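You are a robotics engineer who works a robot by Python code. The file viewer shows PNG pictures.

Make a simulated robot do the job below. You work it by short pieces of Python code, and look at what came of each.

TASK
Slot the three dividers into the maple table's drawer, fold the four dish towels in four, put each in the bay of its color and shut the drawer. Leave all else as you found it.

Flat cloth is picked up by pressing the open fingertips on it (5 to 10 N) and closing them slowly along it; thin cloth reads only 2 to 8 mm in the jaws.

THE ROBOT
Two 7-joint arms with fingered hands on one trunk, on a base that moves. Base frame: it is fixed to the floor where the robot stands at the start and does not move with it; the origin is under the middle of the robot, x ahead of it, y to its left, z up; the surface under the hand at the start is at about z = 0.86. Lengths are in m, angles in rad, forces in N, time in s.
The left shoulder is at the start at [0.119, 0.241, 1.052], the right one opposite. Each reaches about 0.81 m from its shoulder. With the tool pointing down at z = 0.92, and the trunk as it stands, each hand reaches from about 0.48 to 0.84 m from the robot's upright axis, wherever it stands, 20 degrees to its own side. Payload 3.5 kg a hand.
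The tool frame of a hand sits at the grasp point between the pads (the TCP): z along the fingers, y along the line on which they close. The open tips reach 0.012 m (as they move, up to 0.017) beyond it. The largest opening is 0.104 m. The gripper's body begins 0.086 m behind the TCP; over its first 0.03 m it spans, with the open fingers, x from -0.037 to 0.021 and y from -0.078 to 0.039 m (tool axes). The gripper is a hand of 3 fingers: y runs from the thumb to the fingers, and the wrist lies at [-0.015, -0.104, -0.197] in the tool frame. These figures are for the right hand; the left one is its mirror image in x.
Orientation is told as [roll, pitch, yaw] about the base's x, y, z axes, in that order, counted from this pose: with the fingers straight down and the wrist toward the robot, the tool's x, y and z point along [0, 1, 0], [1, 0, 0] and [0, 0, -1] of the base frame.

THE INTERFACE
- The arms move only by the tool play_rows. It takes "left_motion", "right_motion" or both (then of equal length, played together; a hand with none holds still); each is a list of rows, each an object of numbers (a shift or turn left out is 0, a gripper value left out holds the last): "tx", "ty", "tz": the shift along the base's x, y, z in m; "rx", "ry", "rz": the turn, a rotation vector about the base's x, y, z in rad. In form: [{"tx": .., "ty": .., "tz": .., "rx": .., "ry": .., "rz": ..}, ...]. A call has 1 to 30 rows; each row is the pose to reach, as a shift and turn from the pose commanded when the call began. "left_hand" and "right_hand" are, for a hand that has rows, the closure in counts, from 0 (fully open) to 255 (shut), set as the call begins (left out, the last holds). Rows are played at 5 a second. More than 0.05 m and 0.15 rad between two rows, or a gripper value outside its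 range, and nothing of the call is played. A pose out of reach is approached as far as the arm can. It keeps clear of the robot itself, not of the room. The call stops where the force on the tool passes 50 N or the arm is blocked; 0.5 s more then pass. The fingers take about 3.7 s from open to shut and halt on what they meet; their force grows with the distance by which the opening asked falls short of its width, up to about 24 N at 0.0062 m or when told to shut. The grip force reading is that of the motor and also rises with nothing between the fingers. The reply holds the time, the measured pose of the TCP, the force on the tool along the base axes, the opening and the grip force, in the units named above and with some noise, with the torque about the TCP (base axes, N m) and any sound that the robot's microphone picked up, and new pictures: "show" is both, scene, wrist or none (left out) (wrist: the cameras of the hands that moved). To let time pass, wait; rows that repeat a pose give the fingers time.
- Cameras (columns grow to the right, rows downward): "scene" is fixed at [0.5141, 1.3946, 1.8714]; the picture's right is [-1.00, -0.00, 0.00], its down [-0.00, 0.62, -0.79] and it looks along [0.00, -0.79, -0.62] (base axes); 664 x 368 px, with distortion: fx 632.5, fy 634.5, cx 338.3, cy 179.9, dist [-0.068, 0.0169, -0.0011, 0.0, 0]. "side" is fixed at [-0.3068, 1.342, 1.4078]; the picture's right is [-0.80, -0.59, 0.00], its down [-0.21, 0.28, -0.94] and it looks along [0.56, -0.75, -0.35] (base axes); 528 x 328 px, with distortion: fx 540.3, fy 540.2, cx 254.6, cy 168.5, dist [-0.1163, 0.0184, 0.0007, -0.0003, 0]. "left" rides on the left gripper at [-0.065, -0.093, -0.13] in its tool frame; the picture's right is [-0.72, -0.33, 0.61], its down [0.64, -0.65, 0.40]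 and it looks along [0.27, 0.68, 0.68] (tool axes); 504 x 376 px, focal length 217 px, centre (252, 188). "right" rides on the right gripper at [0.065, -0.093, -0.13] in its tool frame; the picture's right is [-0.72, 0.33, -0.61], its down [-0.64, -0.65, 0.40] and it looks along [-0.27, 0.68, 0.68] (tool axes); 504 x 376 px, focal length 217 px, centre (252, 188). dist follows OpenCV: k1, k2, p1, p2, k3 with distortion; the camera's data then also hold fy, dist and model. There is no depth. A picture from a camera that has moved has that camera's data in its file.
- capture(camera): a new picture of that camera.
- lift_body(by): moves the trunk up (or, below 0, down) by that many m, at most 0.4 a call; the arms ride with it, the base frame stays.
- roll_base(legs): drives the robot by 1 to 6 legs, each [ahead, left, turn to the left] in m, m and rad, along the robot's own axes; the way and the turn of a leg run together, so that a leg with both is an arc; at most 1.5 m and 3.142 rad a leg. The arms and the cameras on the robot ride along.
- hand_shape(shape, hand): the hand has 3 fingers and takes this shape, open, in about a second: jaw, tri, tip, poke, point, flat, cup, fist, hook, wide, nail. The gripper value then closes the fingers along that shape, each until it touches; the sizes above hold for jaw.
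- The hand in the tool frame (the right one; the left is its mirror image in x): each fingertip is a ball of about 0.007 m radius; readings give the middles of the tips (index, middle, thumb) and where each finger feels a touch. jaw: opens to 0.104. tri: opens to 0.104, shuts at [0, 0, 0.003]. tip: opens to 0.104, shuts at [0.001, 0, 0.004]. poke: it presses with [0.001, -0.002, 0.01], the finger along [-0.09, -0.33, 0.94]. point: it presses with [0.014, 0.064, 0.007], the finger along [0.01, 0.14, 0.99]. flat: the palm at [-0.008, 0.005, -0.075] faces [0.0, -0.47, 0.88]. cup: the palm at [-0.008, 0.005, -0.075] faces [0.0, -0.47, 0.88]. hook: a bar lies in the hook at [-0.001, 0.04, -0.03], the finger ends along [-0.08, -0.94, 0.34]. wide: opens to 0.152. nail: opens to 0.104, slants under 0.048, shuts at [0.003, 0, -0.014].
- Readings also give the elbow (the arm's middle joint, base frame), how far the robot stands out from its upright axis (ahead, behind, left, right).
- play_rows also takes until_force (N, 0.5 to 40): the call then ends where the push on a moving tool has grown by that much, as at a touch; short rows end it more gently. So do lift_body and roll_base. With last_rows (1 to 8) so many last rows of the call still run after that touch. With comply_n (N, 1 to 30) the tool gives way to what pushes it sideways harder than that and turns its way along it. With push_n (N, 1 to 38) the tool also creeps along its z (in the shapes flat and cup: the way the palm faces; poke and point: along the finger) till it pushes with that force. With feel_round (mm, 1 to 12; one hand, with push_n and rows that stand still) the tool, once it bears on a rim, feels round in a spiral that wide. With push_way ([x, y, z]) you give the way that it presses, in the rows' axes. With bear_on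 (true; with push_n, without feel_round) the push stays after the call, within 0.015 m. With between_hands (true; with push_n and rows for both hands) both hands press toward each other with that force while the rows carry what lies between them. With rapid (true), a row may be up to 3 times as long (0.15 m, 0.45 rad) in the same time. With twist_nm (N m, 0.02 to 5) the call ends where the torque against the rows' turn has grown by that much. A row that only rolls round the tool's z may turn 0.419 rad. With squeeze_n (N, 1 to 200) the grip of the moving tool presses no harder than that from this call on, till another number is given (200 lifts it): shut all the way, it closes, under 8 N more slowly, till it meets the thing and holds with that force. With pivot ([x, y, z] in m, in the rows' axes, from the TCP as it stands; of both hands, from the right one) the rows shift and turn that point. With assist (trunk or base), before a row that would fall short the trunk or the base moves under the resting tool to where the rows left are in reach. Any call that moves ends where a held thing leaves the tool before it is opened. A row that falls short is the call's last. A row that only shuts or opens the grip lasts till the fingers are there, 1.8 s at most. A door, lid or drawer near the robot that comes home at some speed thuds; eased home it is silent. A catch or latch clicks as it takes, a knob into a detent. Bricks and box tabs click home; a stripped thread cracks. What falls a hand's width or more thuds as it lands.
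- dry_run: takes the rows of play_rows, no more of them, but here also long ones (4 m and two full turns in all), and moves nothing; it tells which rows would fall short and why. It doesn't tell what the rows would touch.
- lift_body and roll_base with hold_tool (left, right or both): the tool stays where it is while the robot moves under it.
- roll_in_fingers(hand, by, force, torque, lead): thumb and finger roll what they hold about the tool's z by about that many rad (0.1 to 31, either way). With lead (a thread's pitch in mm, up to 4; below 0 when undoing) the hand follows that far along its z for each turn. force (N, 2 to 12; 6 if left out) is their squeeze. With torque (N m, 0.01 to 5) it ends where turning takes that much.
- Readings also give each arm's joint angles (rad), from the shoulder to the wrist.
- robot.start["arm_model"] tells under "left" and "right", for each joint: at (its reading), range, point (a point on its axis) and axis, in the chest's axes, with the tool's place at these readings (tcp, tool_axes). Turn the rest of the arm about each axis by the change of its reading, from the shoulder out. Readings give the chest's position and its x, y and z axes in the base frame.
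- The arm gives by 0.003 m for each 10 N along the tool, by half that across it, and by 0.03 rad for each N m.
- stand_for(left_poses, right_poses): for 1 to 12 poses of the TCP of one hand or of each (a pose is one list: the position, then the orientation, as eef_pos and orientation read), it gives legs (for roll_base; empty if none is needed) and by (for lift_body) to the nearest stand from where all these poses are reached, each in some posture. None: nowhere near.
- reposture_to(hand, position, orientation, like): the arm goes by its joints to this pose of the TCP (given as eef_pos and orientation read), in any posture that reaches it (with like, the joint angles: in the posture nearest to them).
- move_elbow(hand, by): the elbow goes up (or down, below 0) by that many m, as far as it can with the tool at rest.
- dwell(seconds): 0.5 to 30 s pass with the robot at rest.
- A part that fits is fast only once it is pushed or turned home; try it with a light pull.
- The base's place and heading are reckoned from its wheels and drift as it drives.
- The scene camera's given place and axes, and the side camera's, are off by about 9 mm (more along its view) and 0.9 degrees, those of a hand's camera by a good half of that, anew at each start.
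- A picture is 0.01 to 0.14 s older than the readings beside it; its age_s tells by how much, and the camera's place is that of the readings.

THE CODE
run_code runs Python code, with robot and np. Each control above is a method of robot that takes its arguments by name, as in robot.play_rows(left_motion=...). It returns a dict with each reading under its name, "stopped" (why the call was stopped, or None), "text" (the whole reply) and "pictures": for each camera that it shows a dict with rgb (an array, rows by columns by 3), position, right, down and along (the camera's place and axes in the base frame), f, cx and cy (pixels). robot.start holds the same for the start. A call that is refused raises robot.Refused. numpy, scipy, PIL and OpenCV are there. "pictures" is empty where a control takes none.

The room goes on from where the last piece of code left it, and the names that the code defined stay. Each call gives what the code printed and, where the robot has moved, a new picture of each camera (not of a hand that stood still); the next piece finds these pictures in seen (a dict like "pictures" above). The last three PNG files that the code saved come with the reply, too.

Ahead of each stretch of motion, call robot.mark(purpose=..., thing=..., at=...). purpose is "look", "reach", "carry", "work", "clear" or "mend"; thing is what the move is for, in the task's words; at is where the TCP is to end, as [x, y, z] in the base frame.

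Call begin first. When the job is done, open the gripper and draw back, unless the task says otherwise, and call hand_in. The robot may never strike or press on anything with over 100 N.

Request:
begin()

```text
The code runs in /workdir/runs/start0.
time: 0.0
left_eef_pos: [0.529, 0.2056, 0.9625]
left_orientation: [0.0, -0.002, 0.002]
left_force: [0.0, 0.0, 0.0]
left_torque: [0.0, 0.0, 0.0]
left_grip_width: 0.1037
left_grasp_force: 0.1
left_shape: jaw
left_fingertips: [[-0.006, 0.0577, 0.0029], [0.011, 0.0589, 0.0041], [0.0001, -0.0588, 0.0017]]
left_joint angles: [-0.351, 2.335, 0.848, 2.161, 1.456, -1.038, 1.312]
left_elbow: [0.267, 0.443, 1.221]
right_eef_pos: [0.5001, -0.268, 0.965]
right_orientation: [-0.002, 0.0, 0.0]
right_force: [0.0, 0.0, 0.0]
right_torque: [0.0, 0.0, 0.0]
right_grip_width: 0.1035
right_grasp_force: 0.1
right_shape: jaw
right_fingertips: [[0.0059, 0.0581, 0.0027], [-0.0111, 0.0585, 0.004], [0.0003, -0.0595, 0.002]]
right_joint angles: [0.052, 2.325, 0.372, 2.257, -1.58, 0.798, -1.986]
right_elbow: [0.193, -0.453, 1.254]
trunk travel left (down, up): [-0.151, 0.603]
robot x, y, heading: [-0.0008, -0.0014, 0.0]
stands out: [0.6, 0.24, 0.52, 0.53]
chest position: [0.0995, 0.0, 1.0571]
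chest axes: [[0.961, 0.0, -0.2767], [0.0, 1.0, 0.0], [0.2767, 0.0, 0.961]]
at 0 s; pictures: scene, right, left, side
```

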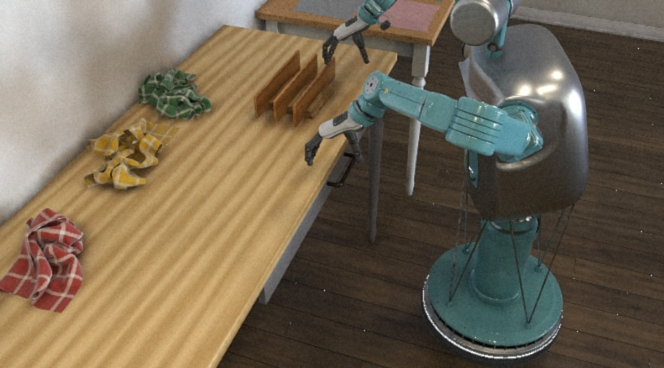

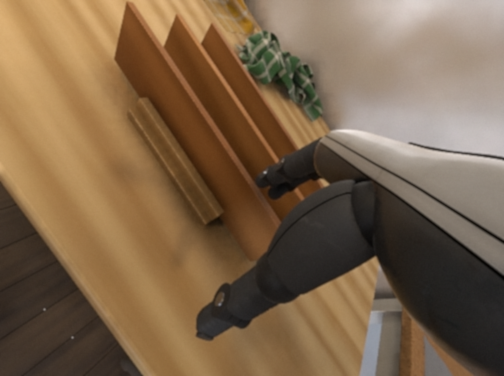

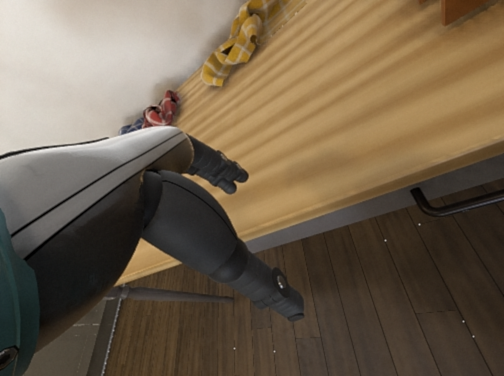

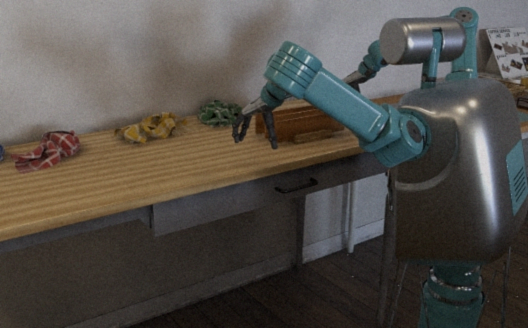

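```python
import os, cv2, json
from PIL import Image
print(os.getcwd())
S=robot.start
print(S.keys())
for k,p in S['pictures'].items():
    print(k,{a:(b if a!='rgb' else b.shape) for a,b in p.items()})
print(S['arm_model'])
def save(p,name,scale=2,crop=None):
    im=p['rgb'] if isinstance(p,dict) else p
    if crop: im=im[crop[1]:crop[3],crop[0]:crop[2]]
    im=cv2.resize(np.asarray(im),None,fx=scale,fy=scale,interpolation=cv2.INTER_CUBIC)
    Image.fromarray(im).save(name)
save(S['pictures']['scene'],'a.png',2.5)
save(S['pictures']['side'],'b.png',3)
save(S['pictures']['right'],'c.png',3)
print([m for m in dir(robot) if not m.startswith('_')])
```

```text
/workdir/runs/start0
dict_keys(['stopped', 'text', 'time', 'left_eef_pos', 'left_orientation', 'left_force', 'left_torque', 'left_grip_width', 'left_grasp_force', 'left_shape', 'left_fingertips', 'left_joint angles', 'left_elbow', 'right_eef_pos', 'right_orientation', 'right_force', 'right_torque', 'right_grip_width', 'right_grasp_force', 'right_shape', 'right_fingertips', 'right_joint angles', 'right_elbow', 'trunk travel left (down, up)', 'robot x, y, heading', 'stands out', 'chest position', 'chest axes', 'pictures', 'arm_model'])
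scene {'position': array([0.5141, 1.3946, 1.8714]), 'right': array([-1.    , -0.0024,  0.    ]), 'down': array([-0.0015,  0.6193, -0.7852]), 'along': array([ 0.0019, -0.7852, -0.6193]), 'f': 632.5, 'cx': 338.3, 'cy': 179.9, 'fy': 634.5, 'dist': array([-0.068 ,  0.0169, -0.0011,  0.    ,  0.    ]), 'model': 'radial', 'age_s': 0.027, 'rgb': (368, 664, 3)}
right {'position': array([ 0.4065, -0.2027,  1.0938]), 'right': array([ 0.3266, -0.7179,  0.6147]), 'down': array([-0.6525, -0.6418, -0.4028]), 'along': array([ 0.6837, -0.2696, -0.6781]), 'f': 217.1, 'cx': 252.0, 'cy': 188.0, 'age_s': 0.041, 'rgb': (376, 504, 3)}
left {'position': array([0.436 , 0.1414, 1.0922]), 'right': array([-0.325 , -0.7198, -0.6134]), 'down': array([-0.6534,  0.6398, -0.4046]), 'along': array([ 0.6837,  0.2693, -0.6783]), 'f': 217.1, 'cx': 252.0, 'cy': 188.0, 'age_s': 0.033, 'rgb': (376, 504, 3)}
side {'position': array([-0.3068,  1.342 ,  1.4078]), 'right': array([-0.8038, -0.5949,  0.    ]), 'down': array([-0.2085,  0.2818, -0.9365]), 'along': array([ 0.5571, -0.7528, -0.3506]), 'f': 540.3, 'cx': 254.6, 'cy': 168.5, 'fy': 540.2, 'dist': array([-0.1163,  0.0184,  0.0007, -0.0003,  0.    ]), 'model': 'radial', 'age_s': 0.031, 'rgb': (328, 528, 3)}
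{'left': {'at': [-0.35133, 2.33473, 0.84771, 2.16002, 1.45491, -1.03882, 1.31179], 'range': [[-1.15192, 2.96706], [-0.40143, 2.56563], [-2.56563, 2.56563], [0.03491, 2.51327], [-2.86234, 2.86234], [-2.00713, 2.00713], [-3.00197, 3.00197]], 'point': [[0.02, 0.1735, 0.0], [0.02, 0.2405, 0.0], [0.0415, 0.3059, 0.0588], [0.115, 0.4434, 0.204], [0.1816, 0.3782, 0.2126], [0.2837, 0.2206, 0.1884], [0.3277, 0.2207, 0.1554]], 'axis': [[0.0, -1.0, 0.0], [0.9389, 0.0, -0.3441], [-0.2381, -0.7221, -0.6496], [0.5395, 0.4578, -0.7067], [-0.5392, 0.8325, 0.1277], [-0.5799, -0.2571, -0.773], [-0.7998, -0.0008, 0.6003]], 'slides': [False, False, False, False, False, False, False], 'tcp': [0.4388, 0.2056, 0.0279], 'tool_axes': [[-0.0012, 1.0, -0.0003], [0.9607, 0.0013, 0.2775], [0.2775, 0.0, -0.9607]]}, 'right': {'at': [0.05149, 2.32478, 0.37228, 2.25636, -1.57865, 0.79709, -1.98531], 'range': [[-1.15192, 2.96706], [-0.40143, 2.56563], [-2.56563, 2.56563], [0.03491, 2.51327], [-2.86234, 2.86234], [-2.00713, 2.00713], [-3.00197, 3.00197]], 'point': [[0.02, -0.1735, 0.0], [0.02, -0.2405, 0.0], [0.0168, -0.3065, 0.0619], [0.0357, -0.4532, 0.2152], [0.1168, -0.4066, 0.2191], [0.2553, -0.2828, 0.183], [0.2993, -0.2828, 0.15]], 'axis': [[0.0, -1.0, 0.0], [-0.9987, 0.0, -0.0515], [-0.0353, -0.7289, 0.6837], [-0.3983, 0.6377, 0.6593], [0.7319, 0.6542, -0.1907], [-0.5498, 0.4016, -0.7324], [0.7994, -0.0013, -0.6008]], 'slides': [False, False, False, False, False, False, False], 'tcp': [0.4103, -0.268, 0.0224], 'tool_axes': [[0.0002, 1.0, -0.0018], [0.9609, 0.0003, 0.2769], [0.2769, -0.0018, -0.9609]]}}
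['Refused', 'start']
at 0 s; pictures: a.png, b.png, c.png
```

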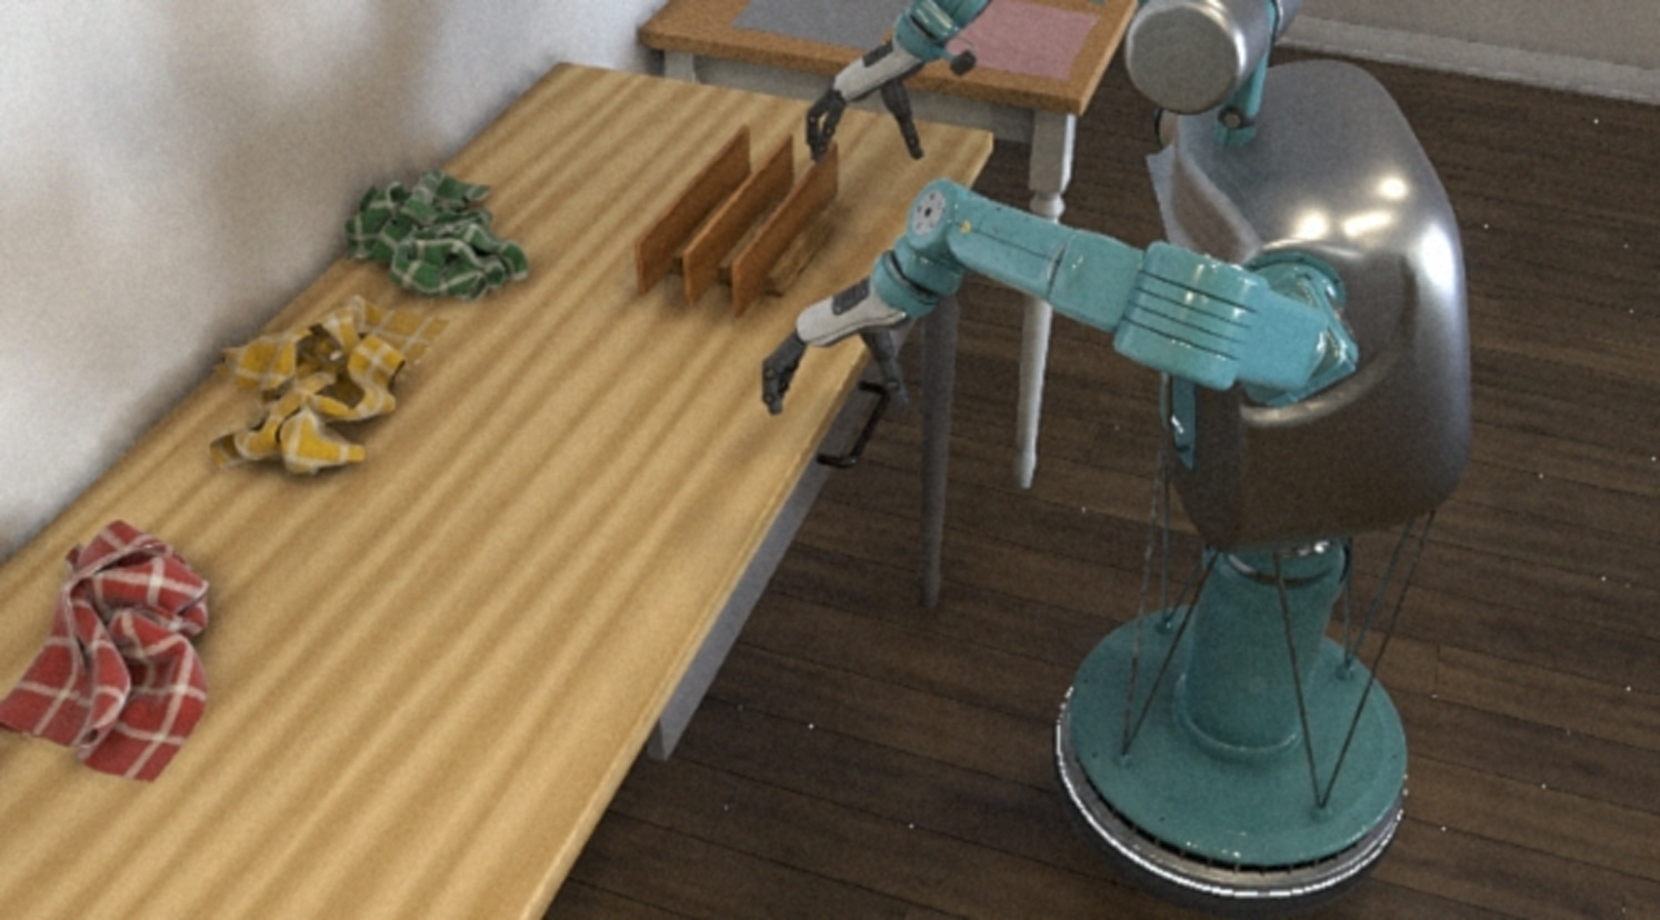

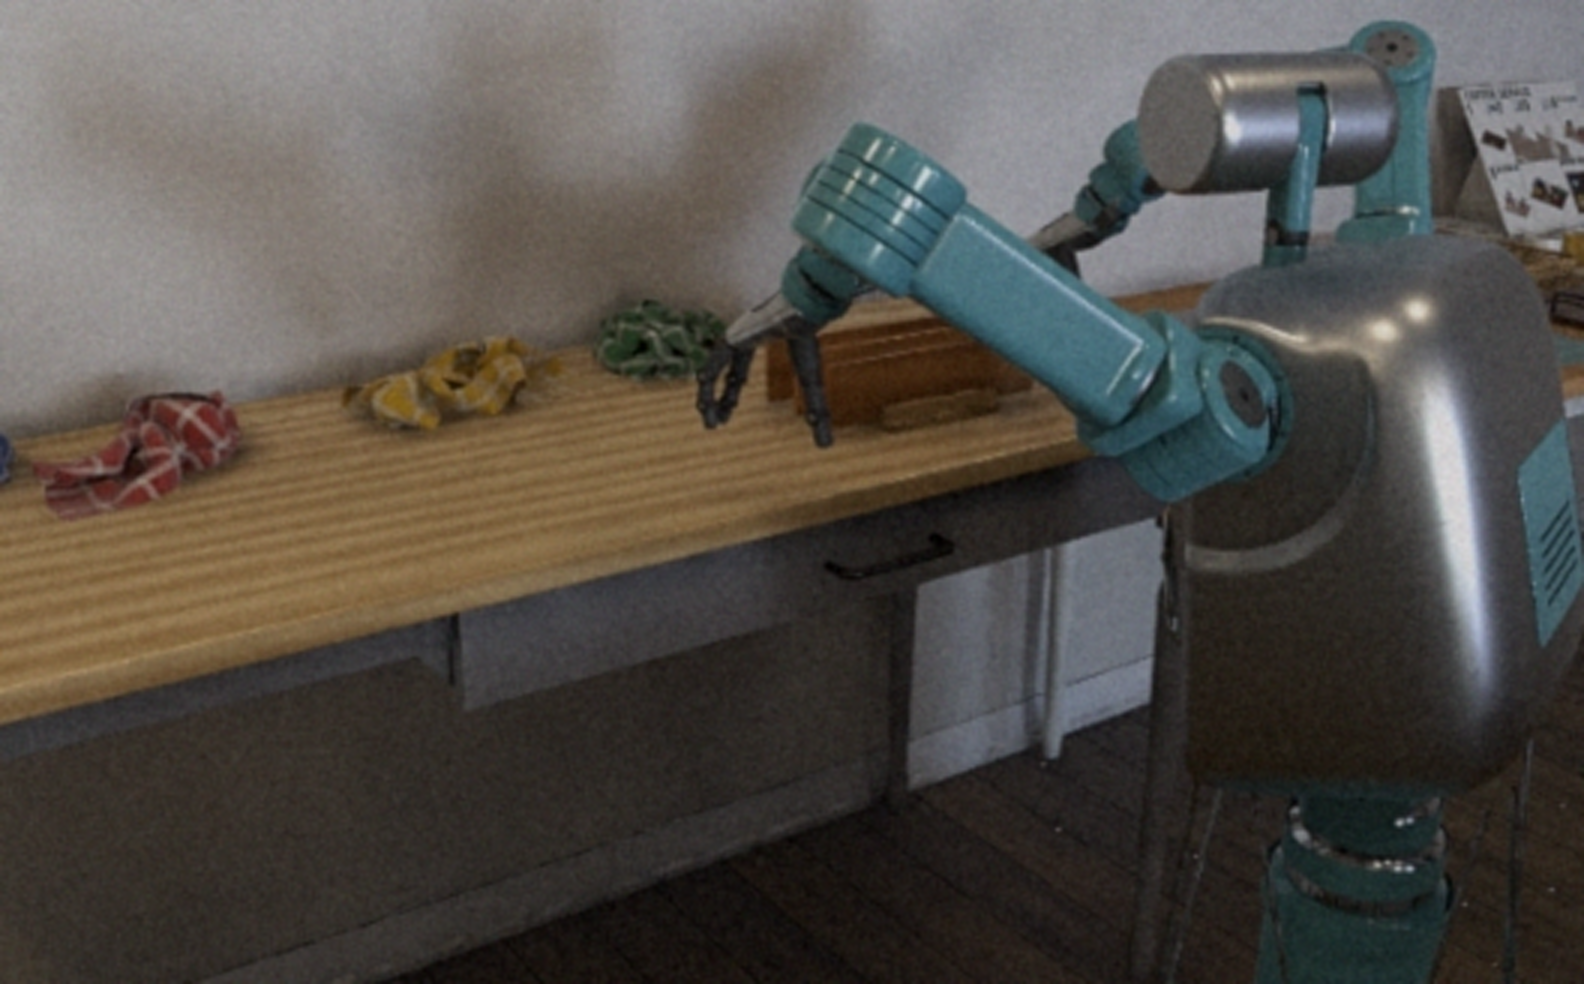

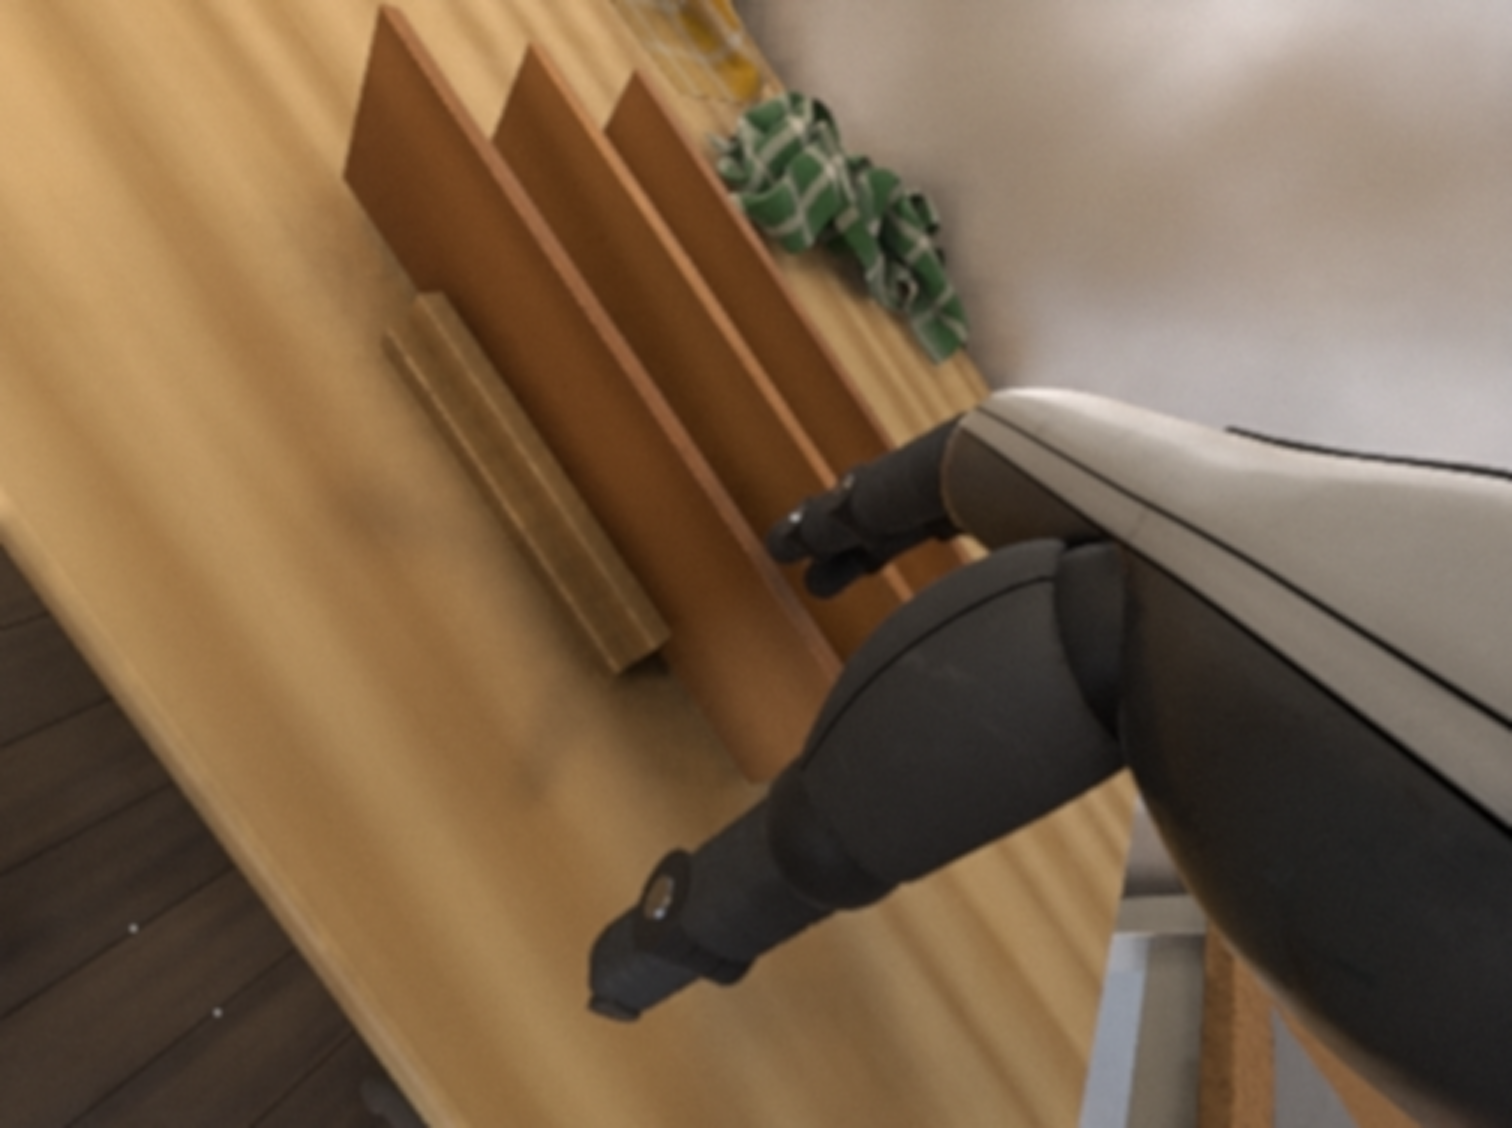

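```python
lib = r'''
import numpy as np, cv2
from PIL import Image
from scipy.spatial.transform import Rotation as Rot
def Kd(p):
    K=np.array([[p['f'],0,p['cx']],[0,p.get('fy',p['f']),p['cy']],[0,0,1.]])
    d=np.array(p.get('dist',np.zeros(5)),float)
    return K,d
def Rc(p): return np.array([p['right'],p['down'],p['along']],float)
def proj(p,P):
    P=np.asarray(P,float); sh=P.shape[:-1]; Q=(P.reshape(-1,3)-p['position'])@Rc(p).T
    K,d=Kd(p); z=np.where(Q[:,2]>1e-3,Q[:,2],np.nan)
    x=Q[:,0]/z;y=Q[:,1]/z;r2=x*x+y*y
    k=1+d[0]*r2+d[1]*r2**2+d[4]*r2**3
    xd=x*k+2*d[2]*x*y+d[3]*(r2+2*x*x); yd=y*k+d[2]*(r2+2*y*y)+2*d[3]*x*y
    return np.stack([K[0,0]*xd+K[0,2],K[1,1]*yd+K[1,2]],-1).reshape(sh+(2,))
def ray(p,uv):
    K,d=Kd(p); n=cv2.undistortPoints(np.array(uv,float).reshape(1,1,2),K,d).ravel()
    r=np.array([n[0],n[1],1.])@Rc(p); return r/np.linalg.norm(r)
def onz(p,uv,z):
    r=ray(p,uv); return p['position']+r*(z-p['position'][2])/r[2]
def onplane(p,uv,P0,n):
    r=ray(p,uv); return p['position']+r*np.dot(np.array(P0)-p['position'],n)/np.dot(r,n)
def tri(*obs):
    A=np.zeros((3,3));b=np.zeros(3)
    for p,uv in obs:
        r=ray(p,uv);M=np.eye(3)-np.outer(r,r);A+=M;b+=M@p['position']
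    X=np.linalg.solve(A,b)
    return X,[float(np.linalg.norm(proj(p,X)-uv).round(1)) for p,uv in obs]
def save(p,name,scale=2,crop=None,grid=0,gain=1):
    im=np.asarray(p['rgb'] if isinstance(p,dict) else p)
    x0=y0=0
    if crop: im=im[crop[1]:crop[3],crop[0]:crop[2]]; x0,y0=crop[:2]
    if gain!=1: im=(255*np.clip(im/255.,0,1)**(1/gain)).astype(np.uint8)
    h,w=im.shape[:2]
    im=cv2.resize(im,None,fx=scale,fy=scale,interpolation=cv2.INTER_CUBIC).copy()
    if grid:
        for u in range((x0//grid+1)*grid,x0+w,grid):
            X=int((u-x0+.5)*scale); cv2.line(im,(X,0),(X,8),(0,255,255),1); cv2.putText(im,str(u),(X-12,20),0,.4,(0,255,255),1)
            for v in range((y0//grid+1)*grid,y0+h,grid):
                Y=int((v-y0+.5)*scale); cv2.circle(im,(X,Y),1,(0,255,255),-1)
        for v in range((y0//grid+1)*grid,y0+h,grid):
            Y=int((v-y0+.5)*scale); cv2.line(im,(0,Y),(8,Y),(0,255,255),1); cv2.putText(im,str(v),(10,Y+4),0,.4,(0,255,255),1)
    if name: Image.fromarray(im).save(name)
    return im
def ortho(p,z,xr,yr,res=0.001,name=None,grid=0.05,gain=1):
    # picture: up = +x, left = +y
    xs=np.arange(xr[1],xr[0],-res); ys=np.arange(yr[1],yr[0],-res)
    X,Y=np.meshgrid(xs,ys,indexing='ij'); uv=proj(p,np.stack([X,Y,np.full_like(X,z)],-1))
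    uv=np.nan_to_num(uv,nan=-100).astype(np.float32)
    im=cv2.remap(np.asarray(p['rgb']),uv[...,0],uv[...,1],cv2.INTER_CUBIC)
    if gain!=1: im=(255*np.clip(im/255.,0,1)**(1/gain)).astype(np.uint8)
    if grid:
        gx=np.arange(np.ceil(xr[0]/grid),np.floor(xr[1]/grid)+1)*grid; gy=np.arange(np.ceil(yr[0]/grid),np.floor(yr[1]/grid)+1)*grid
        for x in gx:
            v=int(round((xr[1]-x)/res)); cv2.putText(im,'%.2f'%x,(2,v+4),0,.4,(0,255,255),1)
            for y in gy: cv2.drawMarker(im,(int(round((yr[1]-y)/res)),v),(0,255,255),cv2.MARKER_CROSS,5,1)
        for y in gy: cv2.putText(im,'%.2f'%y,(int(round((yr[1]-y)/res))-15,12),0,.4,(0,255,255),1)
    if name: Image.fromarray(im).save(name)
    return im
'''
open('lib.py','w').write(lib); exec(lib)
np.set_printoptions(precision=4,suppress=True)
P0=S['pictures']
ortho(P0['scene'],0.86,(0.2,1.3),(-0.9,1.0),0.0013,'a.png',0.1)
save(P0['left'],'b.png',3,grid=20,gain=1.3)
ortho(P0['side'],0.86,(0.2,1.3),(-0.9,1.2),0.0014,'c.png',0.1)
```

```text
at 0 s; pictures: a.png, b.png, c.png
```

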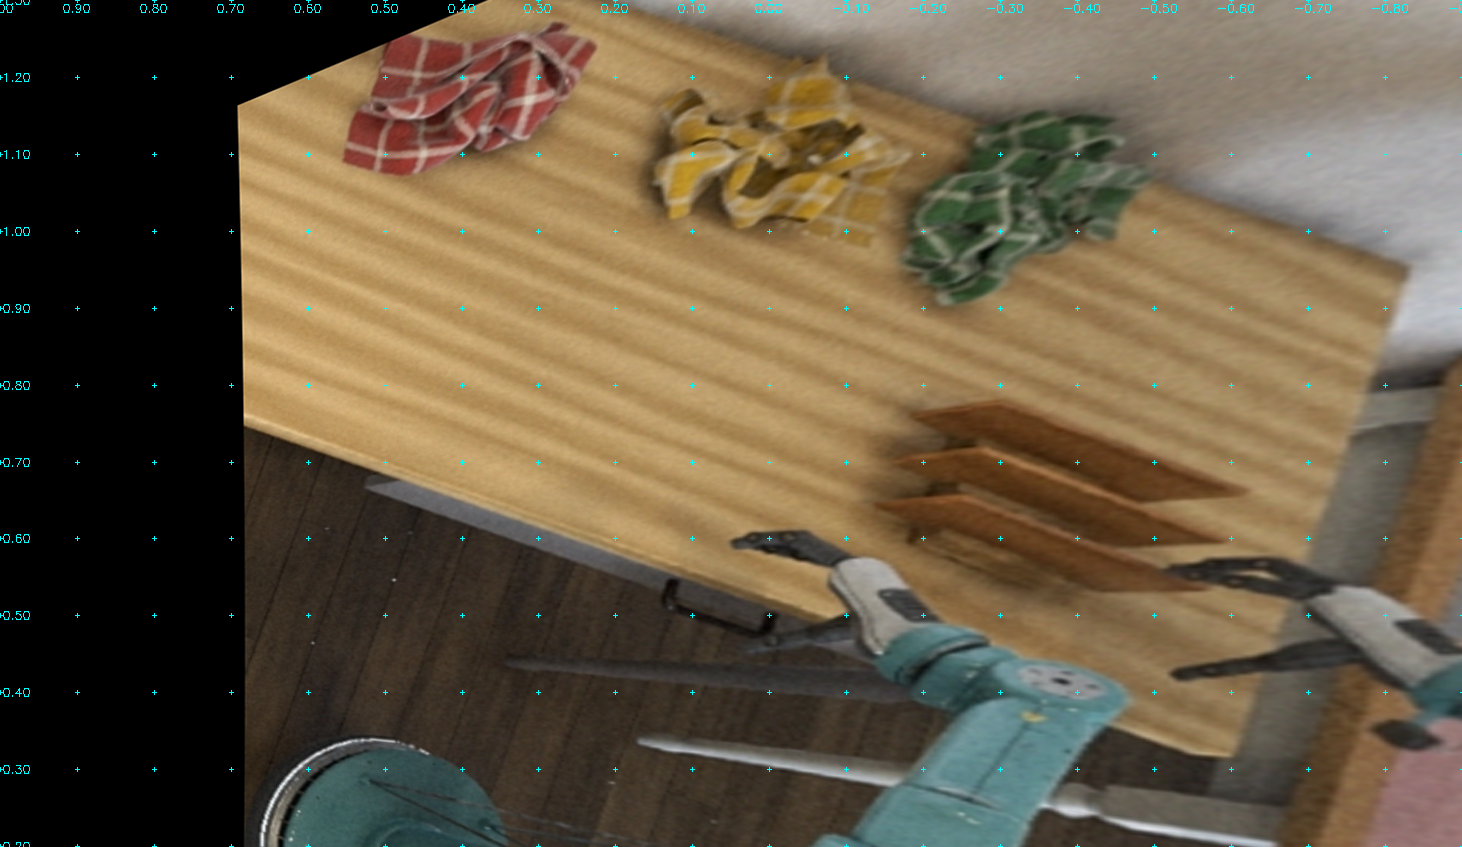

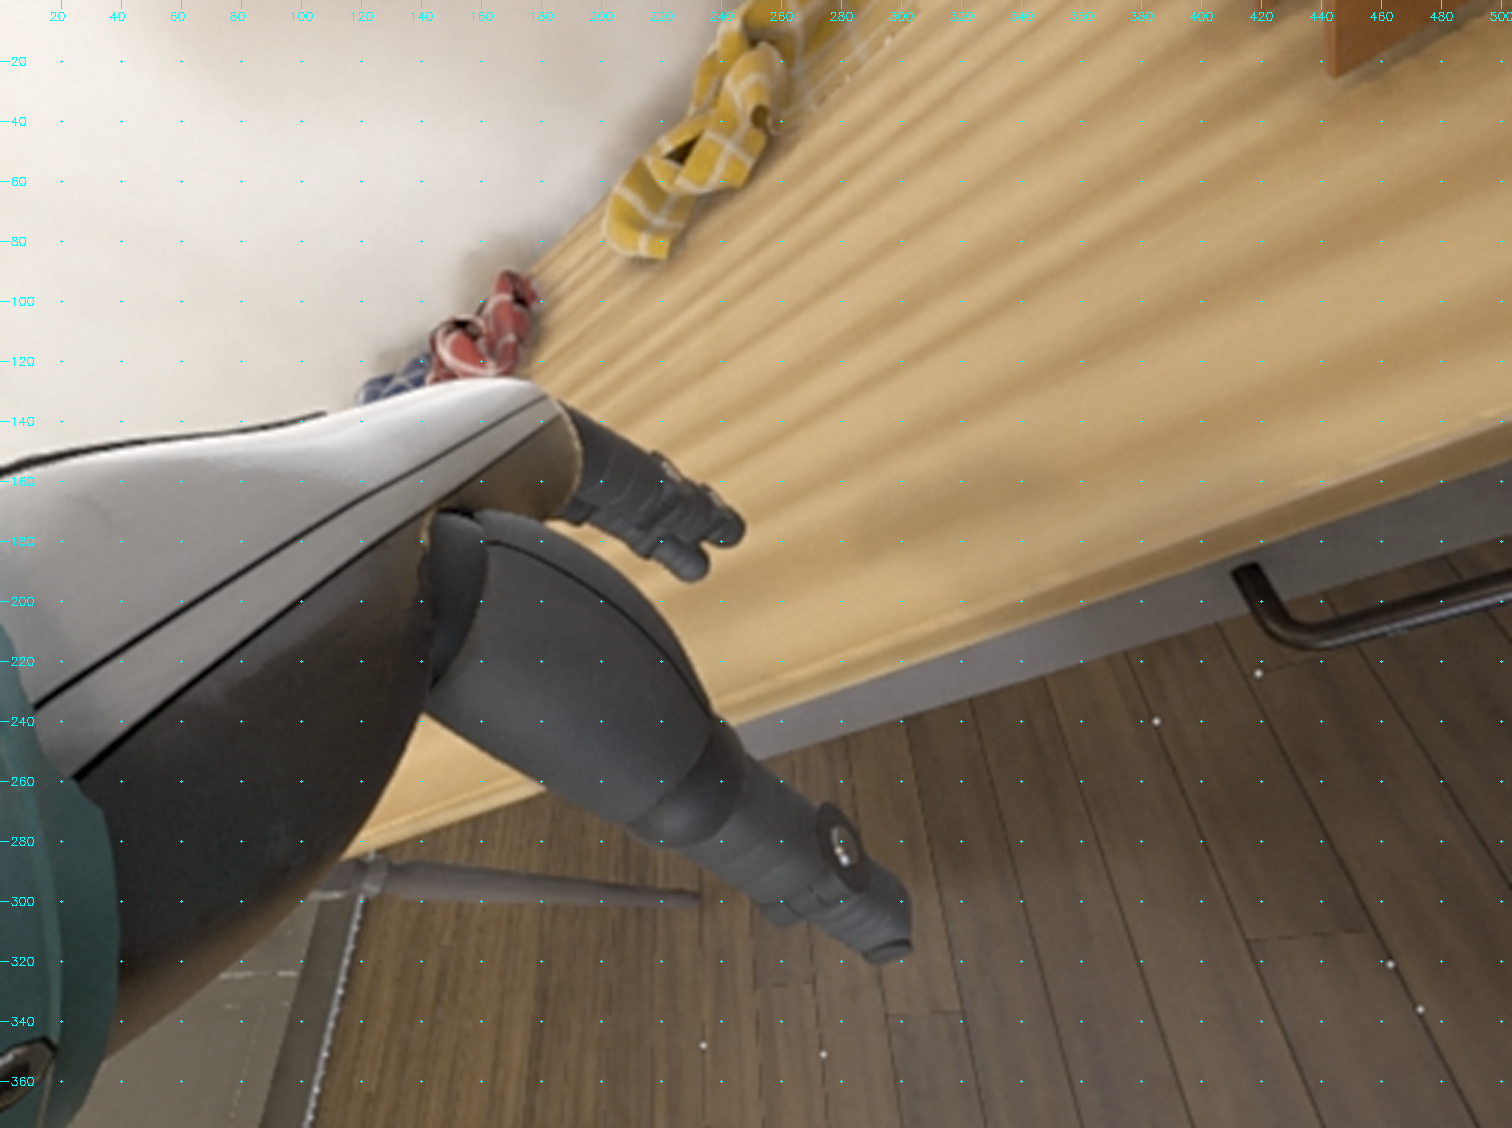

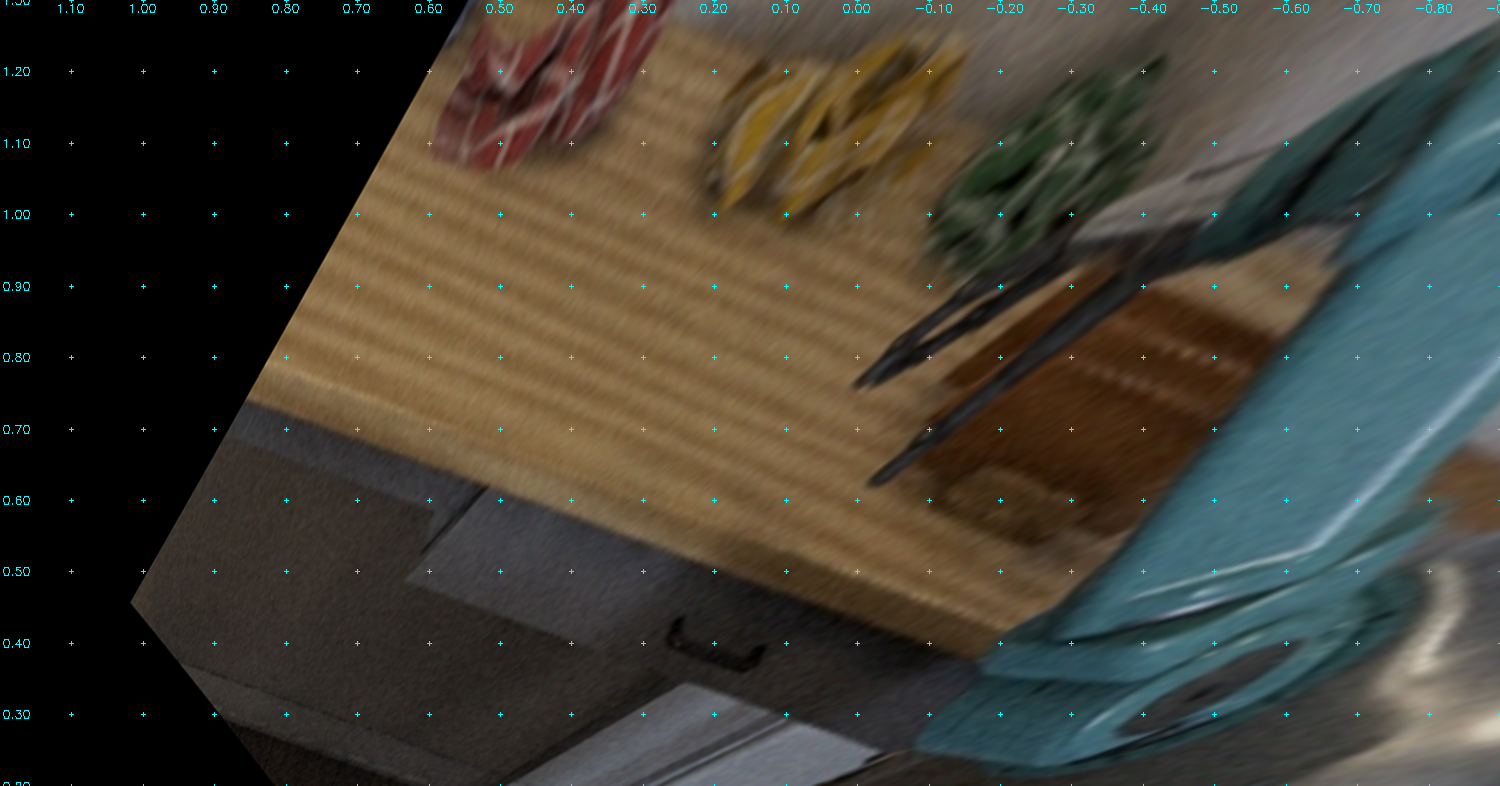

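```python
import time
r=robot.capture(camera='scene'); print(r.keys()); print(r['text'][:600])
def cap(cam,n=6):
    ims=[]
    for i in range(n):
        r=robot.capture(camera=cam); p=r['pictures'][cam]; ims.append(p['rgb'].astype(float))
    p=dict(p); p['rgb']=np.clip(np.mean(ims,0),0,255).astype(np.uint8); return p
t=time.time()
A0={c:cap(c) for c in ['scene','side','left','right']}
print(time.time()-t)
save(A0['scene'],'a.png',6,(230,10,420,200),10,1.3)
save(A0['side'],'b.png',6,(130,70,400,250),10,1.6)
save(A0['right'],'c.png',4,(0,0,380,300),10,1.2)
```

```text
dict_keys(['stopped', 'text', 'taken', 'pictures'])
taken
5.556846618652344
at 0 s; pictures: a.png, b.png, c.png
```

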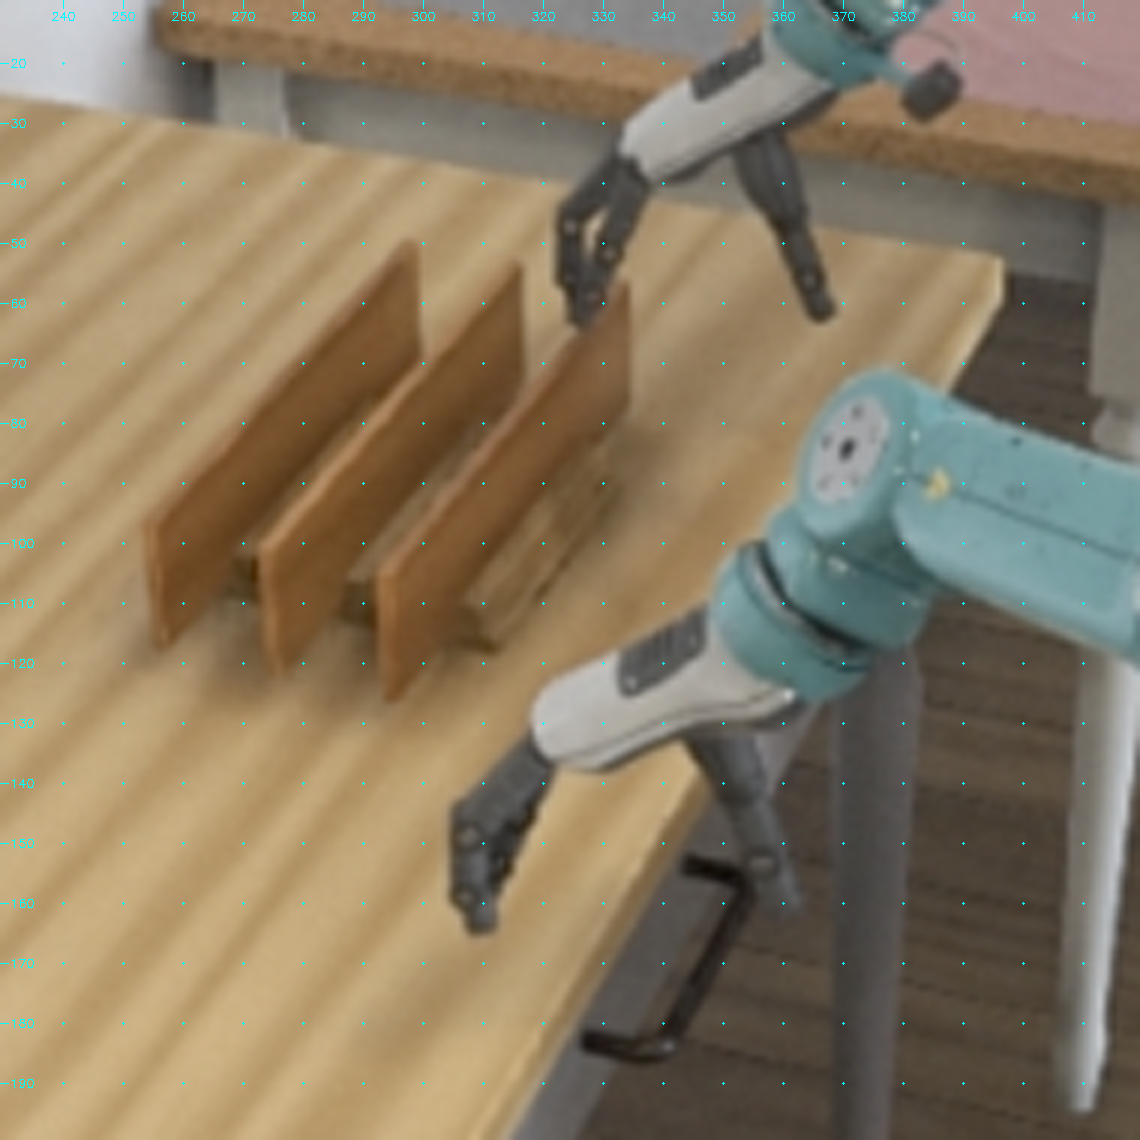

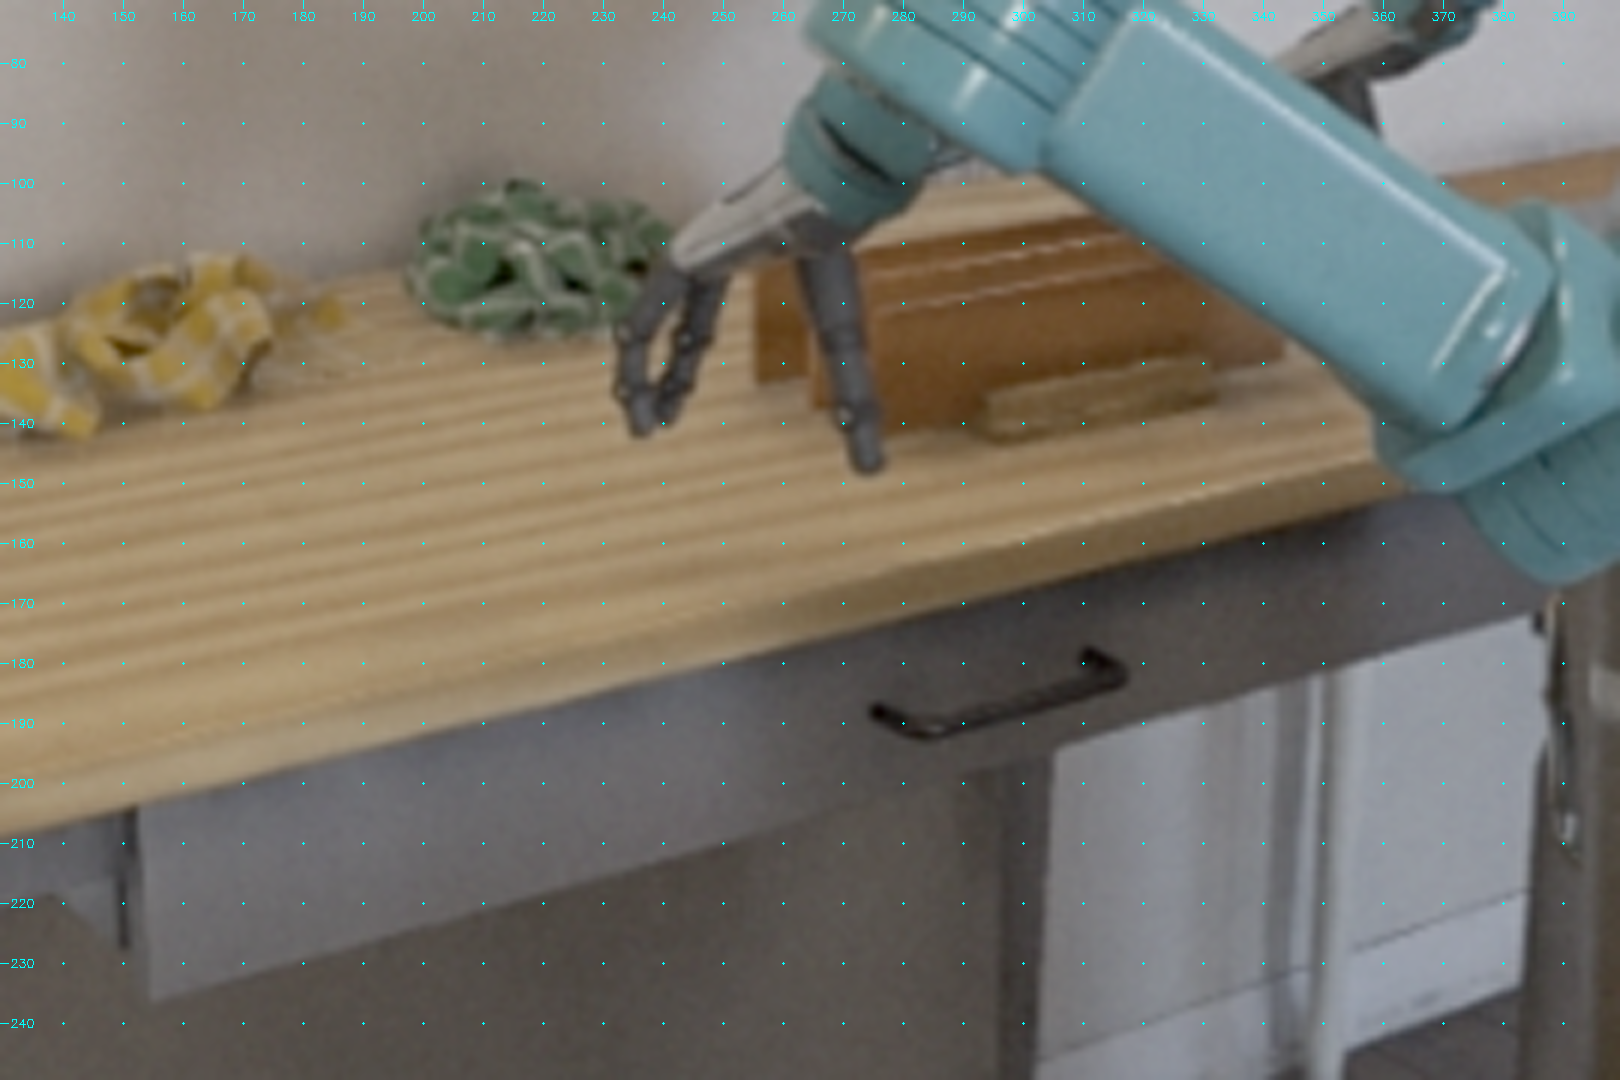

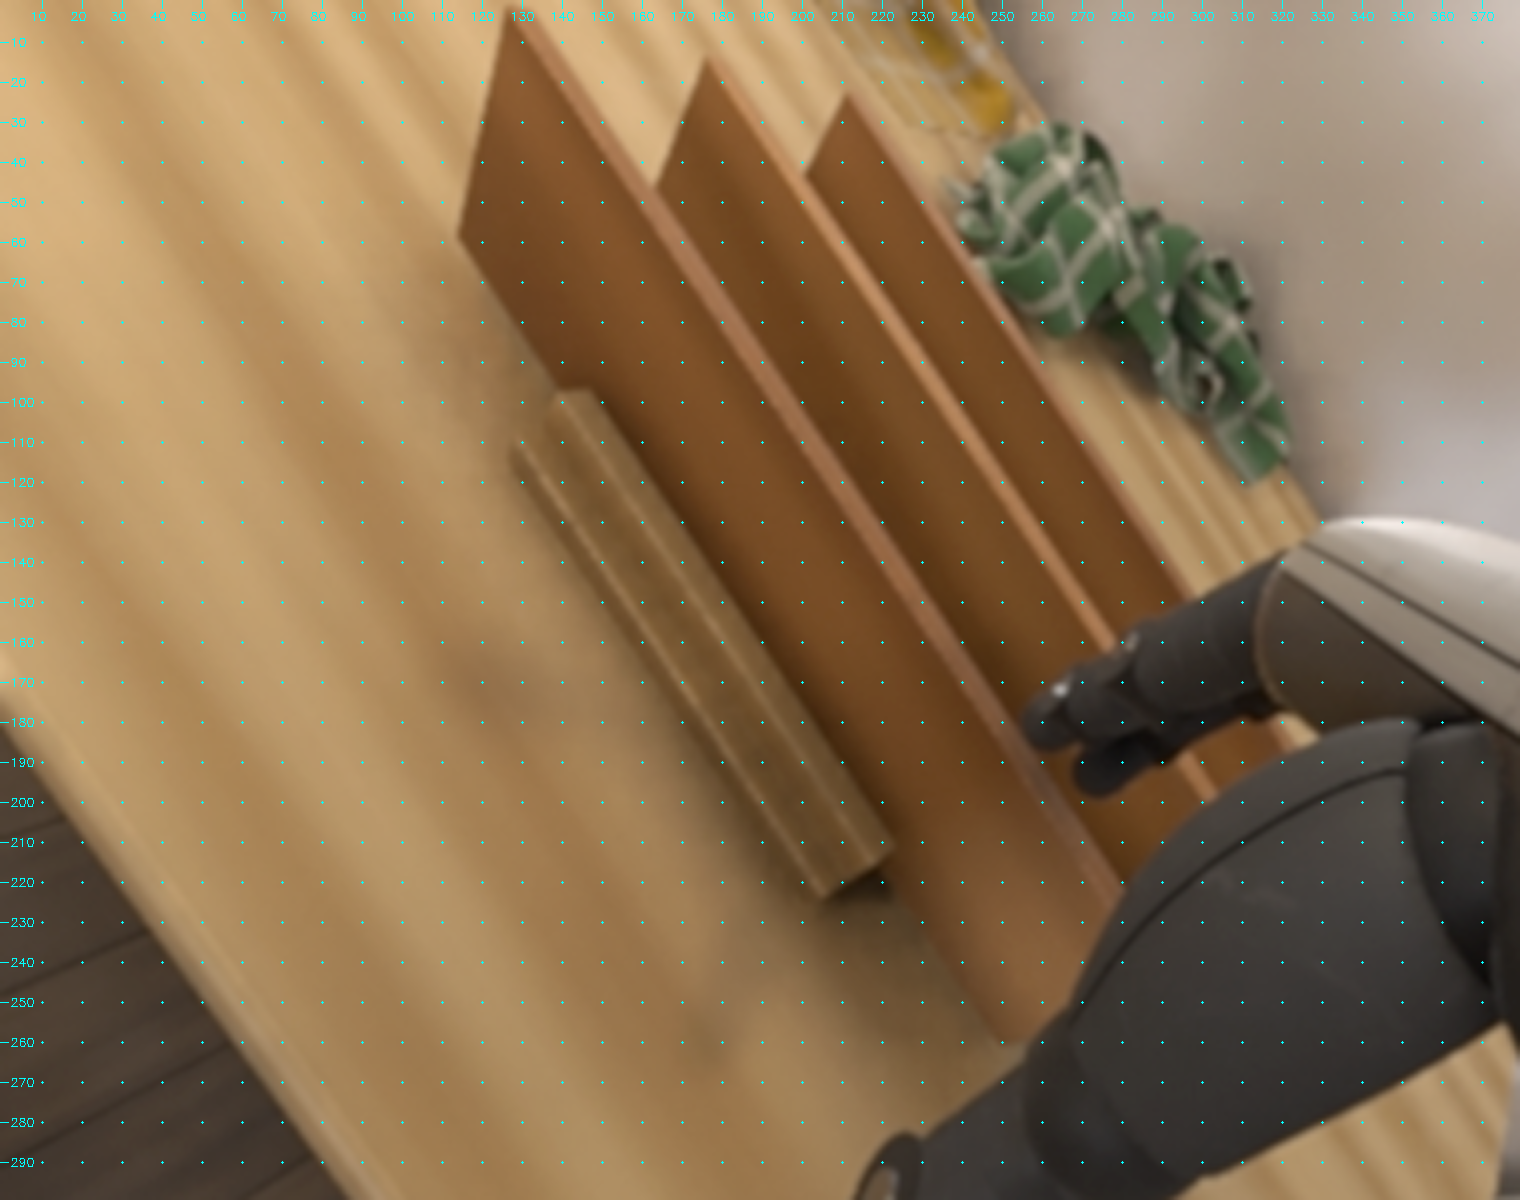

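```python
lib2=r'''
R0=np.array([[0,1,0],[1,0,0],[0,0,-1.]]).T   # columns: tool x,y,z in base
def Rtool(o): return Rot.from_euler('xyz',o).as_matrix()@R0
def ori_of(R): return Rot.from_matrix(R@R0.T).as_euler('xyz')
def tips(st,h):
    return np.array(st[h+'_eef_pos'])+np.array(st[h+'_fingertips'])@Rtool(st[h+'_orientation']).T
def corr(p,c):
    # c: rotvec (camera axes), shift (camera axes)
    q=dict(p); R=Rc(p); q['position']=np.array(p['position'])+np.array(c[3:6])@R
    R2=Rot.from_rotvec(c[:3]).as_matrix().T@R
    q['right'],q['down'],q['along']=R2; return q
'''
open('lib.py','a').write(lib2); exec(lib2)
tl=tips(S,'left');tr=tips(S,'right')
for c,T in [('scene',tl),('scene',tr),('side',tl),('left',tl),('right',tr)]: print(c,proj(A0[c],T).round(1).tolist())
def drawpts(p,pts,name,scale,crop,gain=1.5,grid=10):
    im=save(p,None,scale,crop,grid,gain)
    for uv in pts:
        if np.isfinite(uv).all(): cv2.drawMarker(im,(int((uv[0]-crop[0]+.5)*scale),int((uv[1]-crop[1]+.5)*scale)),(255,0,0),cv2.MARKER_CROSS,10,1)
    if name: Image.fromarray(im).save(name)
    return im
drawpts(A0['left'],proj(A0['left'],tl),'a.png',4,(190,0,504,340),1.8)
drawpts(A0['right'],proj(A0['right'],tr),'b.png',5,(170,150,400,376),1.8)
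save(A0['scene'],'c.png',4,(0,0,400,368),20,1.1)
```

```text
scene [[309.0, 169.7], [308.2, 174.5], [358.0, 170.9]]
scene [[324.7, 73.8], [324.7, 71.3], [364.5, 72.7]]
side [[240.8, 136.9], [236.7, 138.7], [273.8, 144.8]]
left [[241.9, 180.1], [230.2, 191.1], [291.0, 308.2]]
right [[263.8, 179.8], [275.2, 191.3], [214.1, 308.9]]
at 0 s; pictures: a.png, b.png, c.png
```

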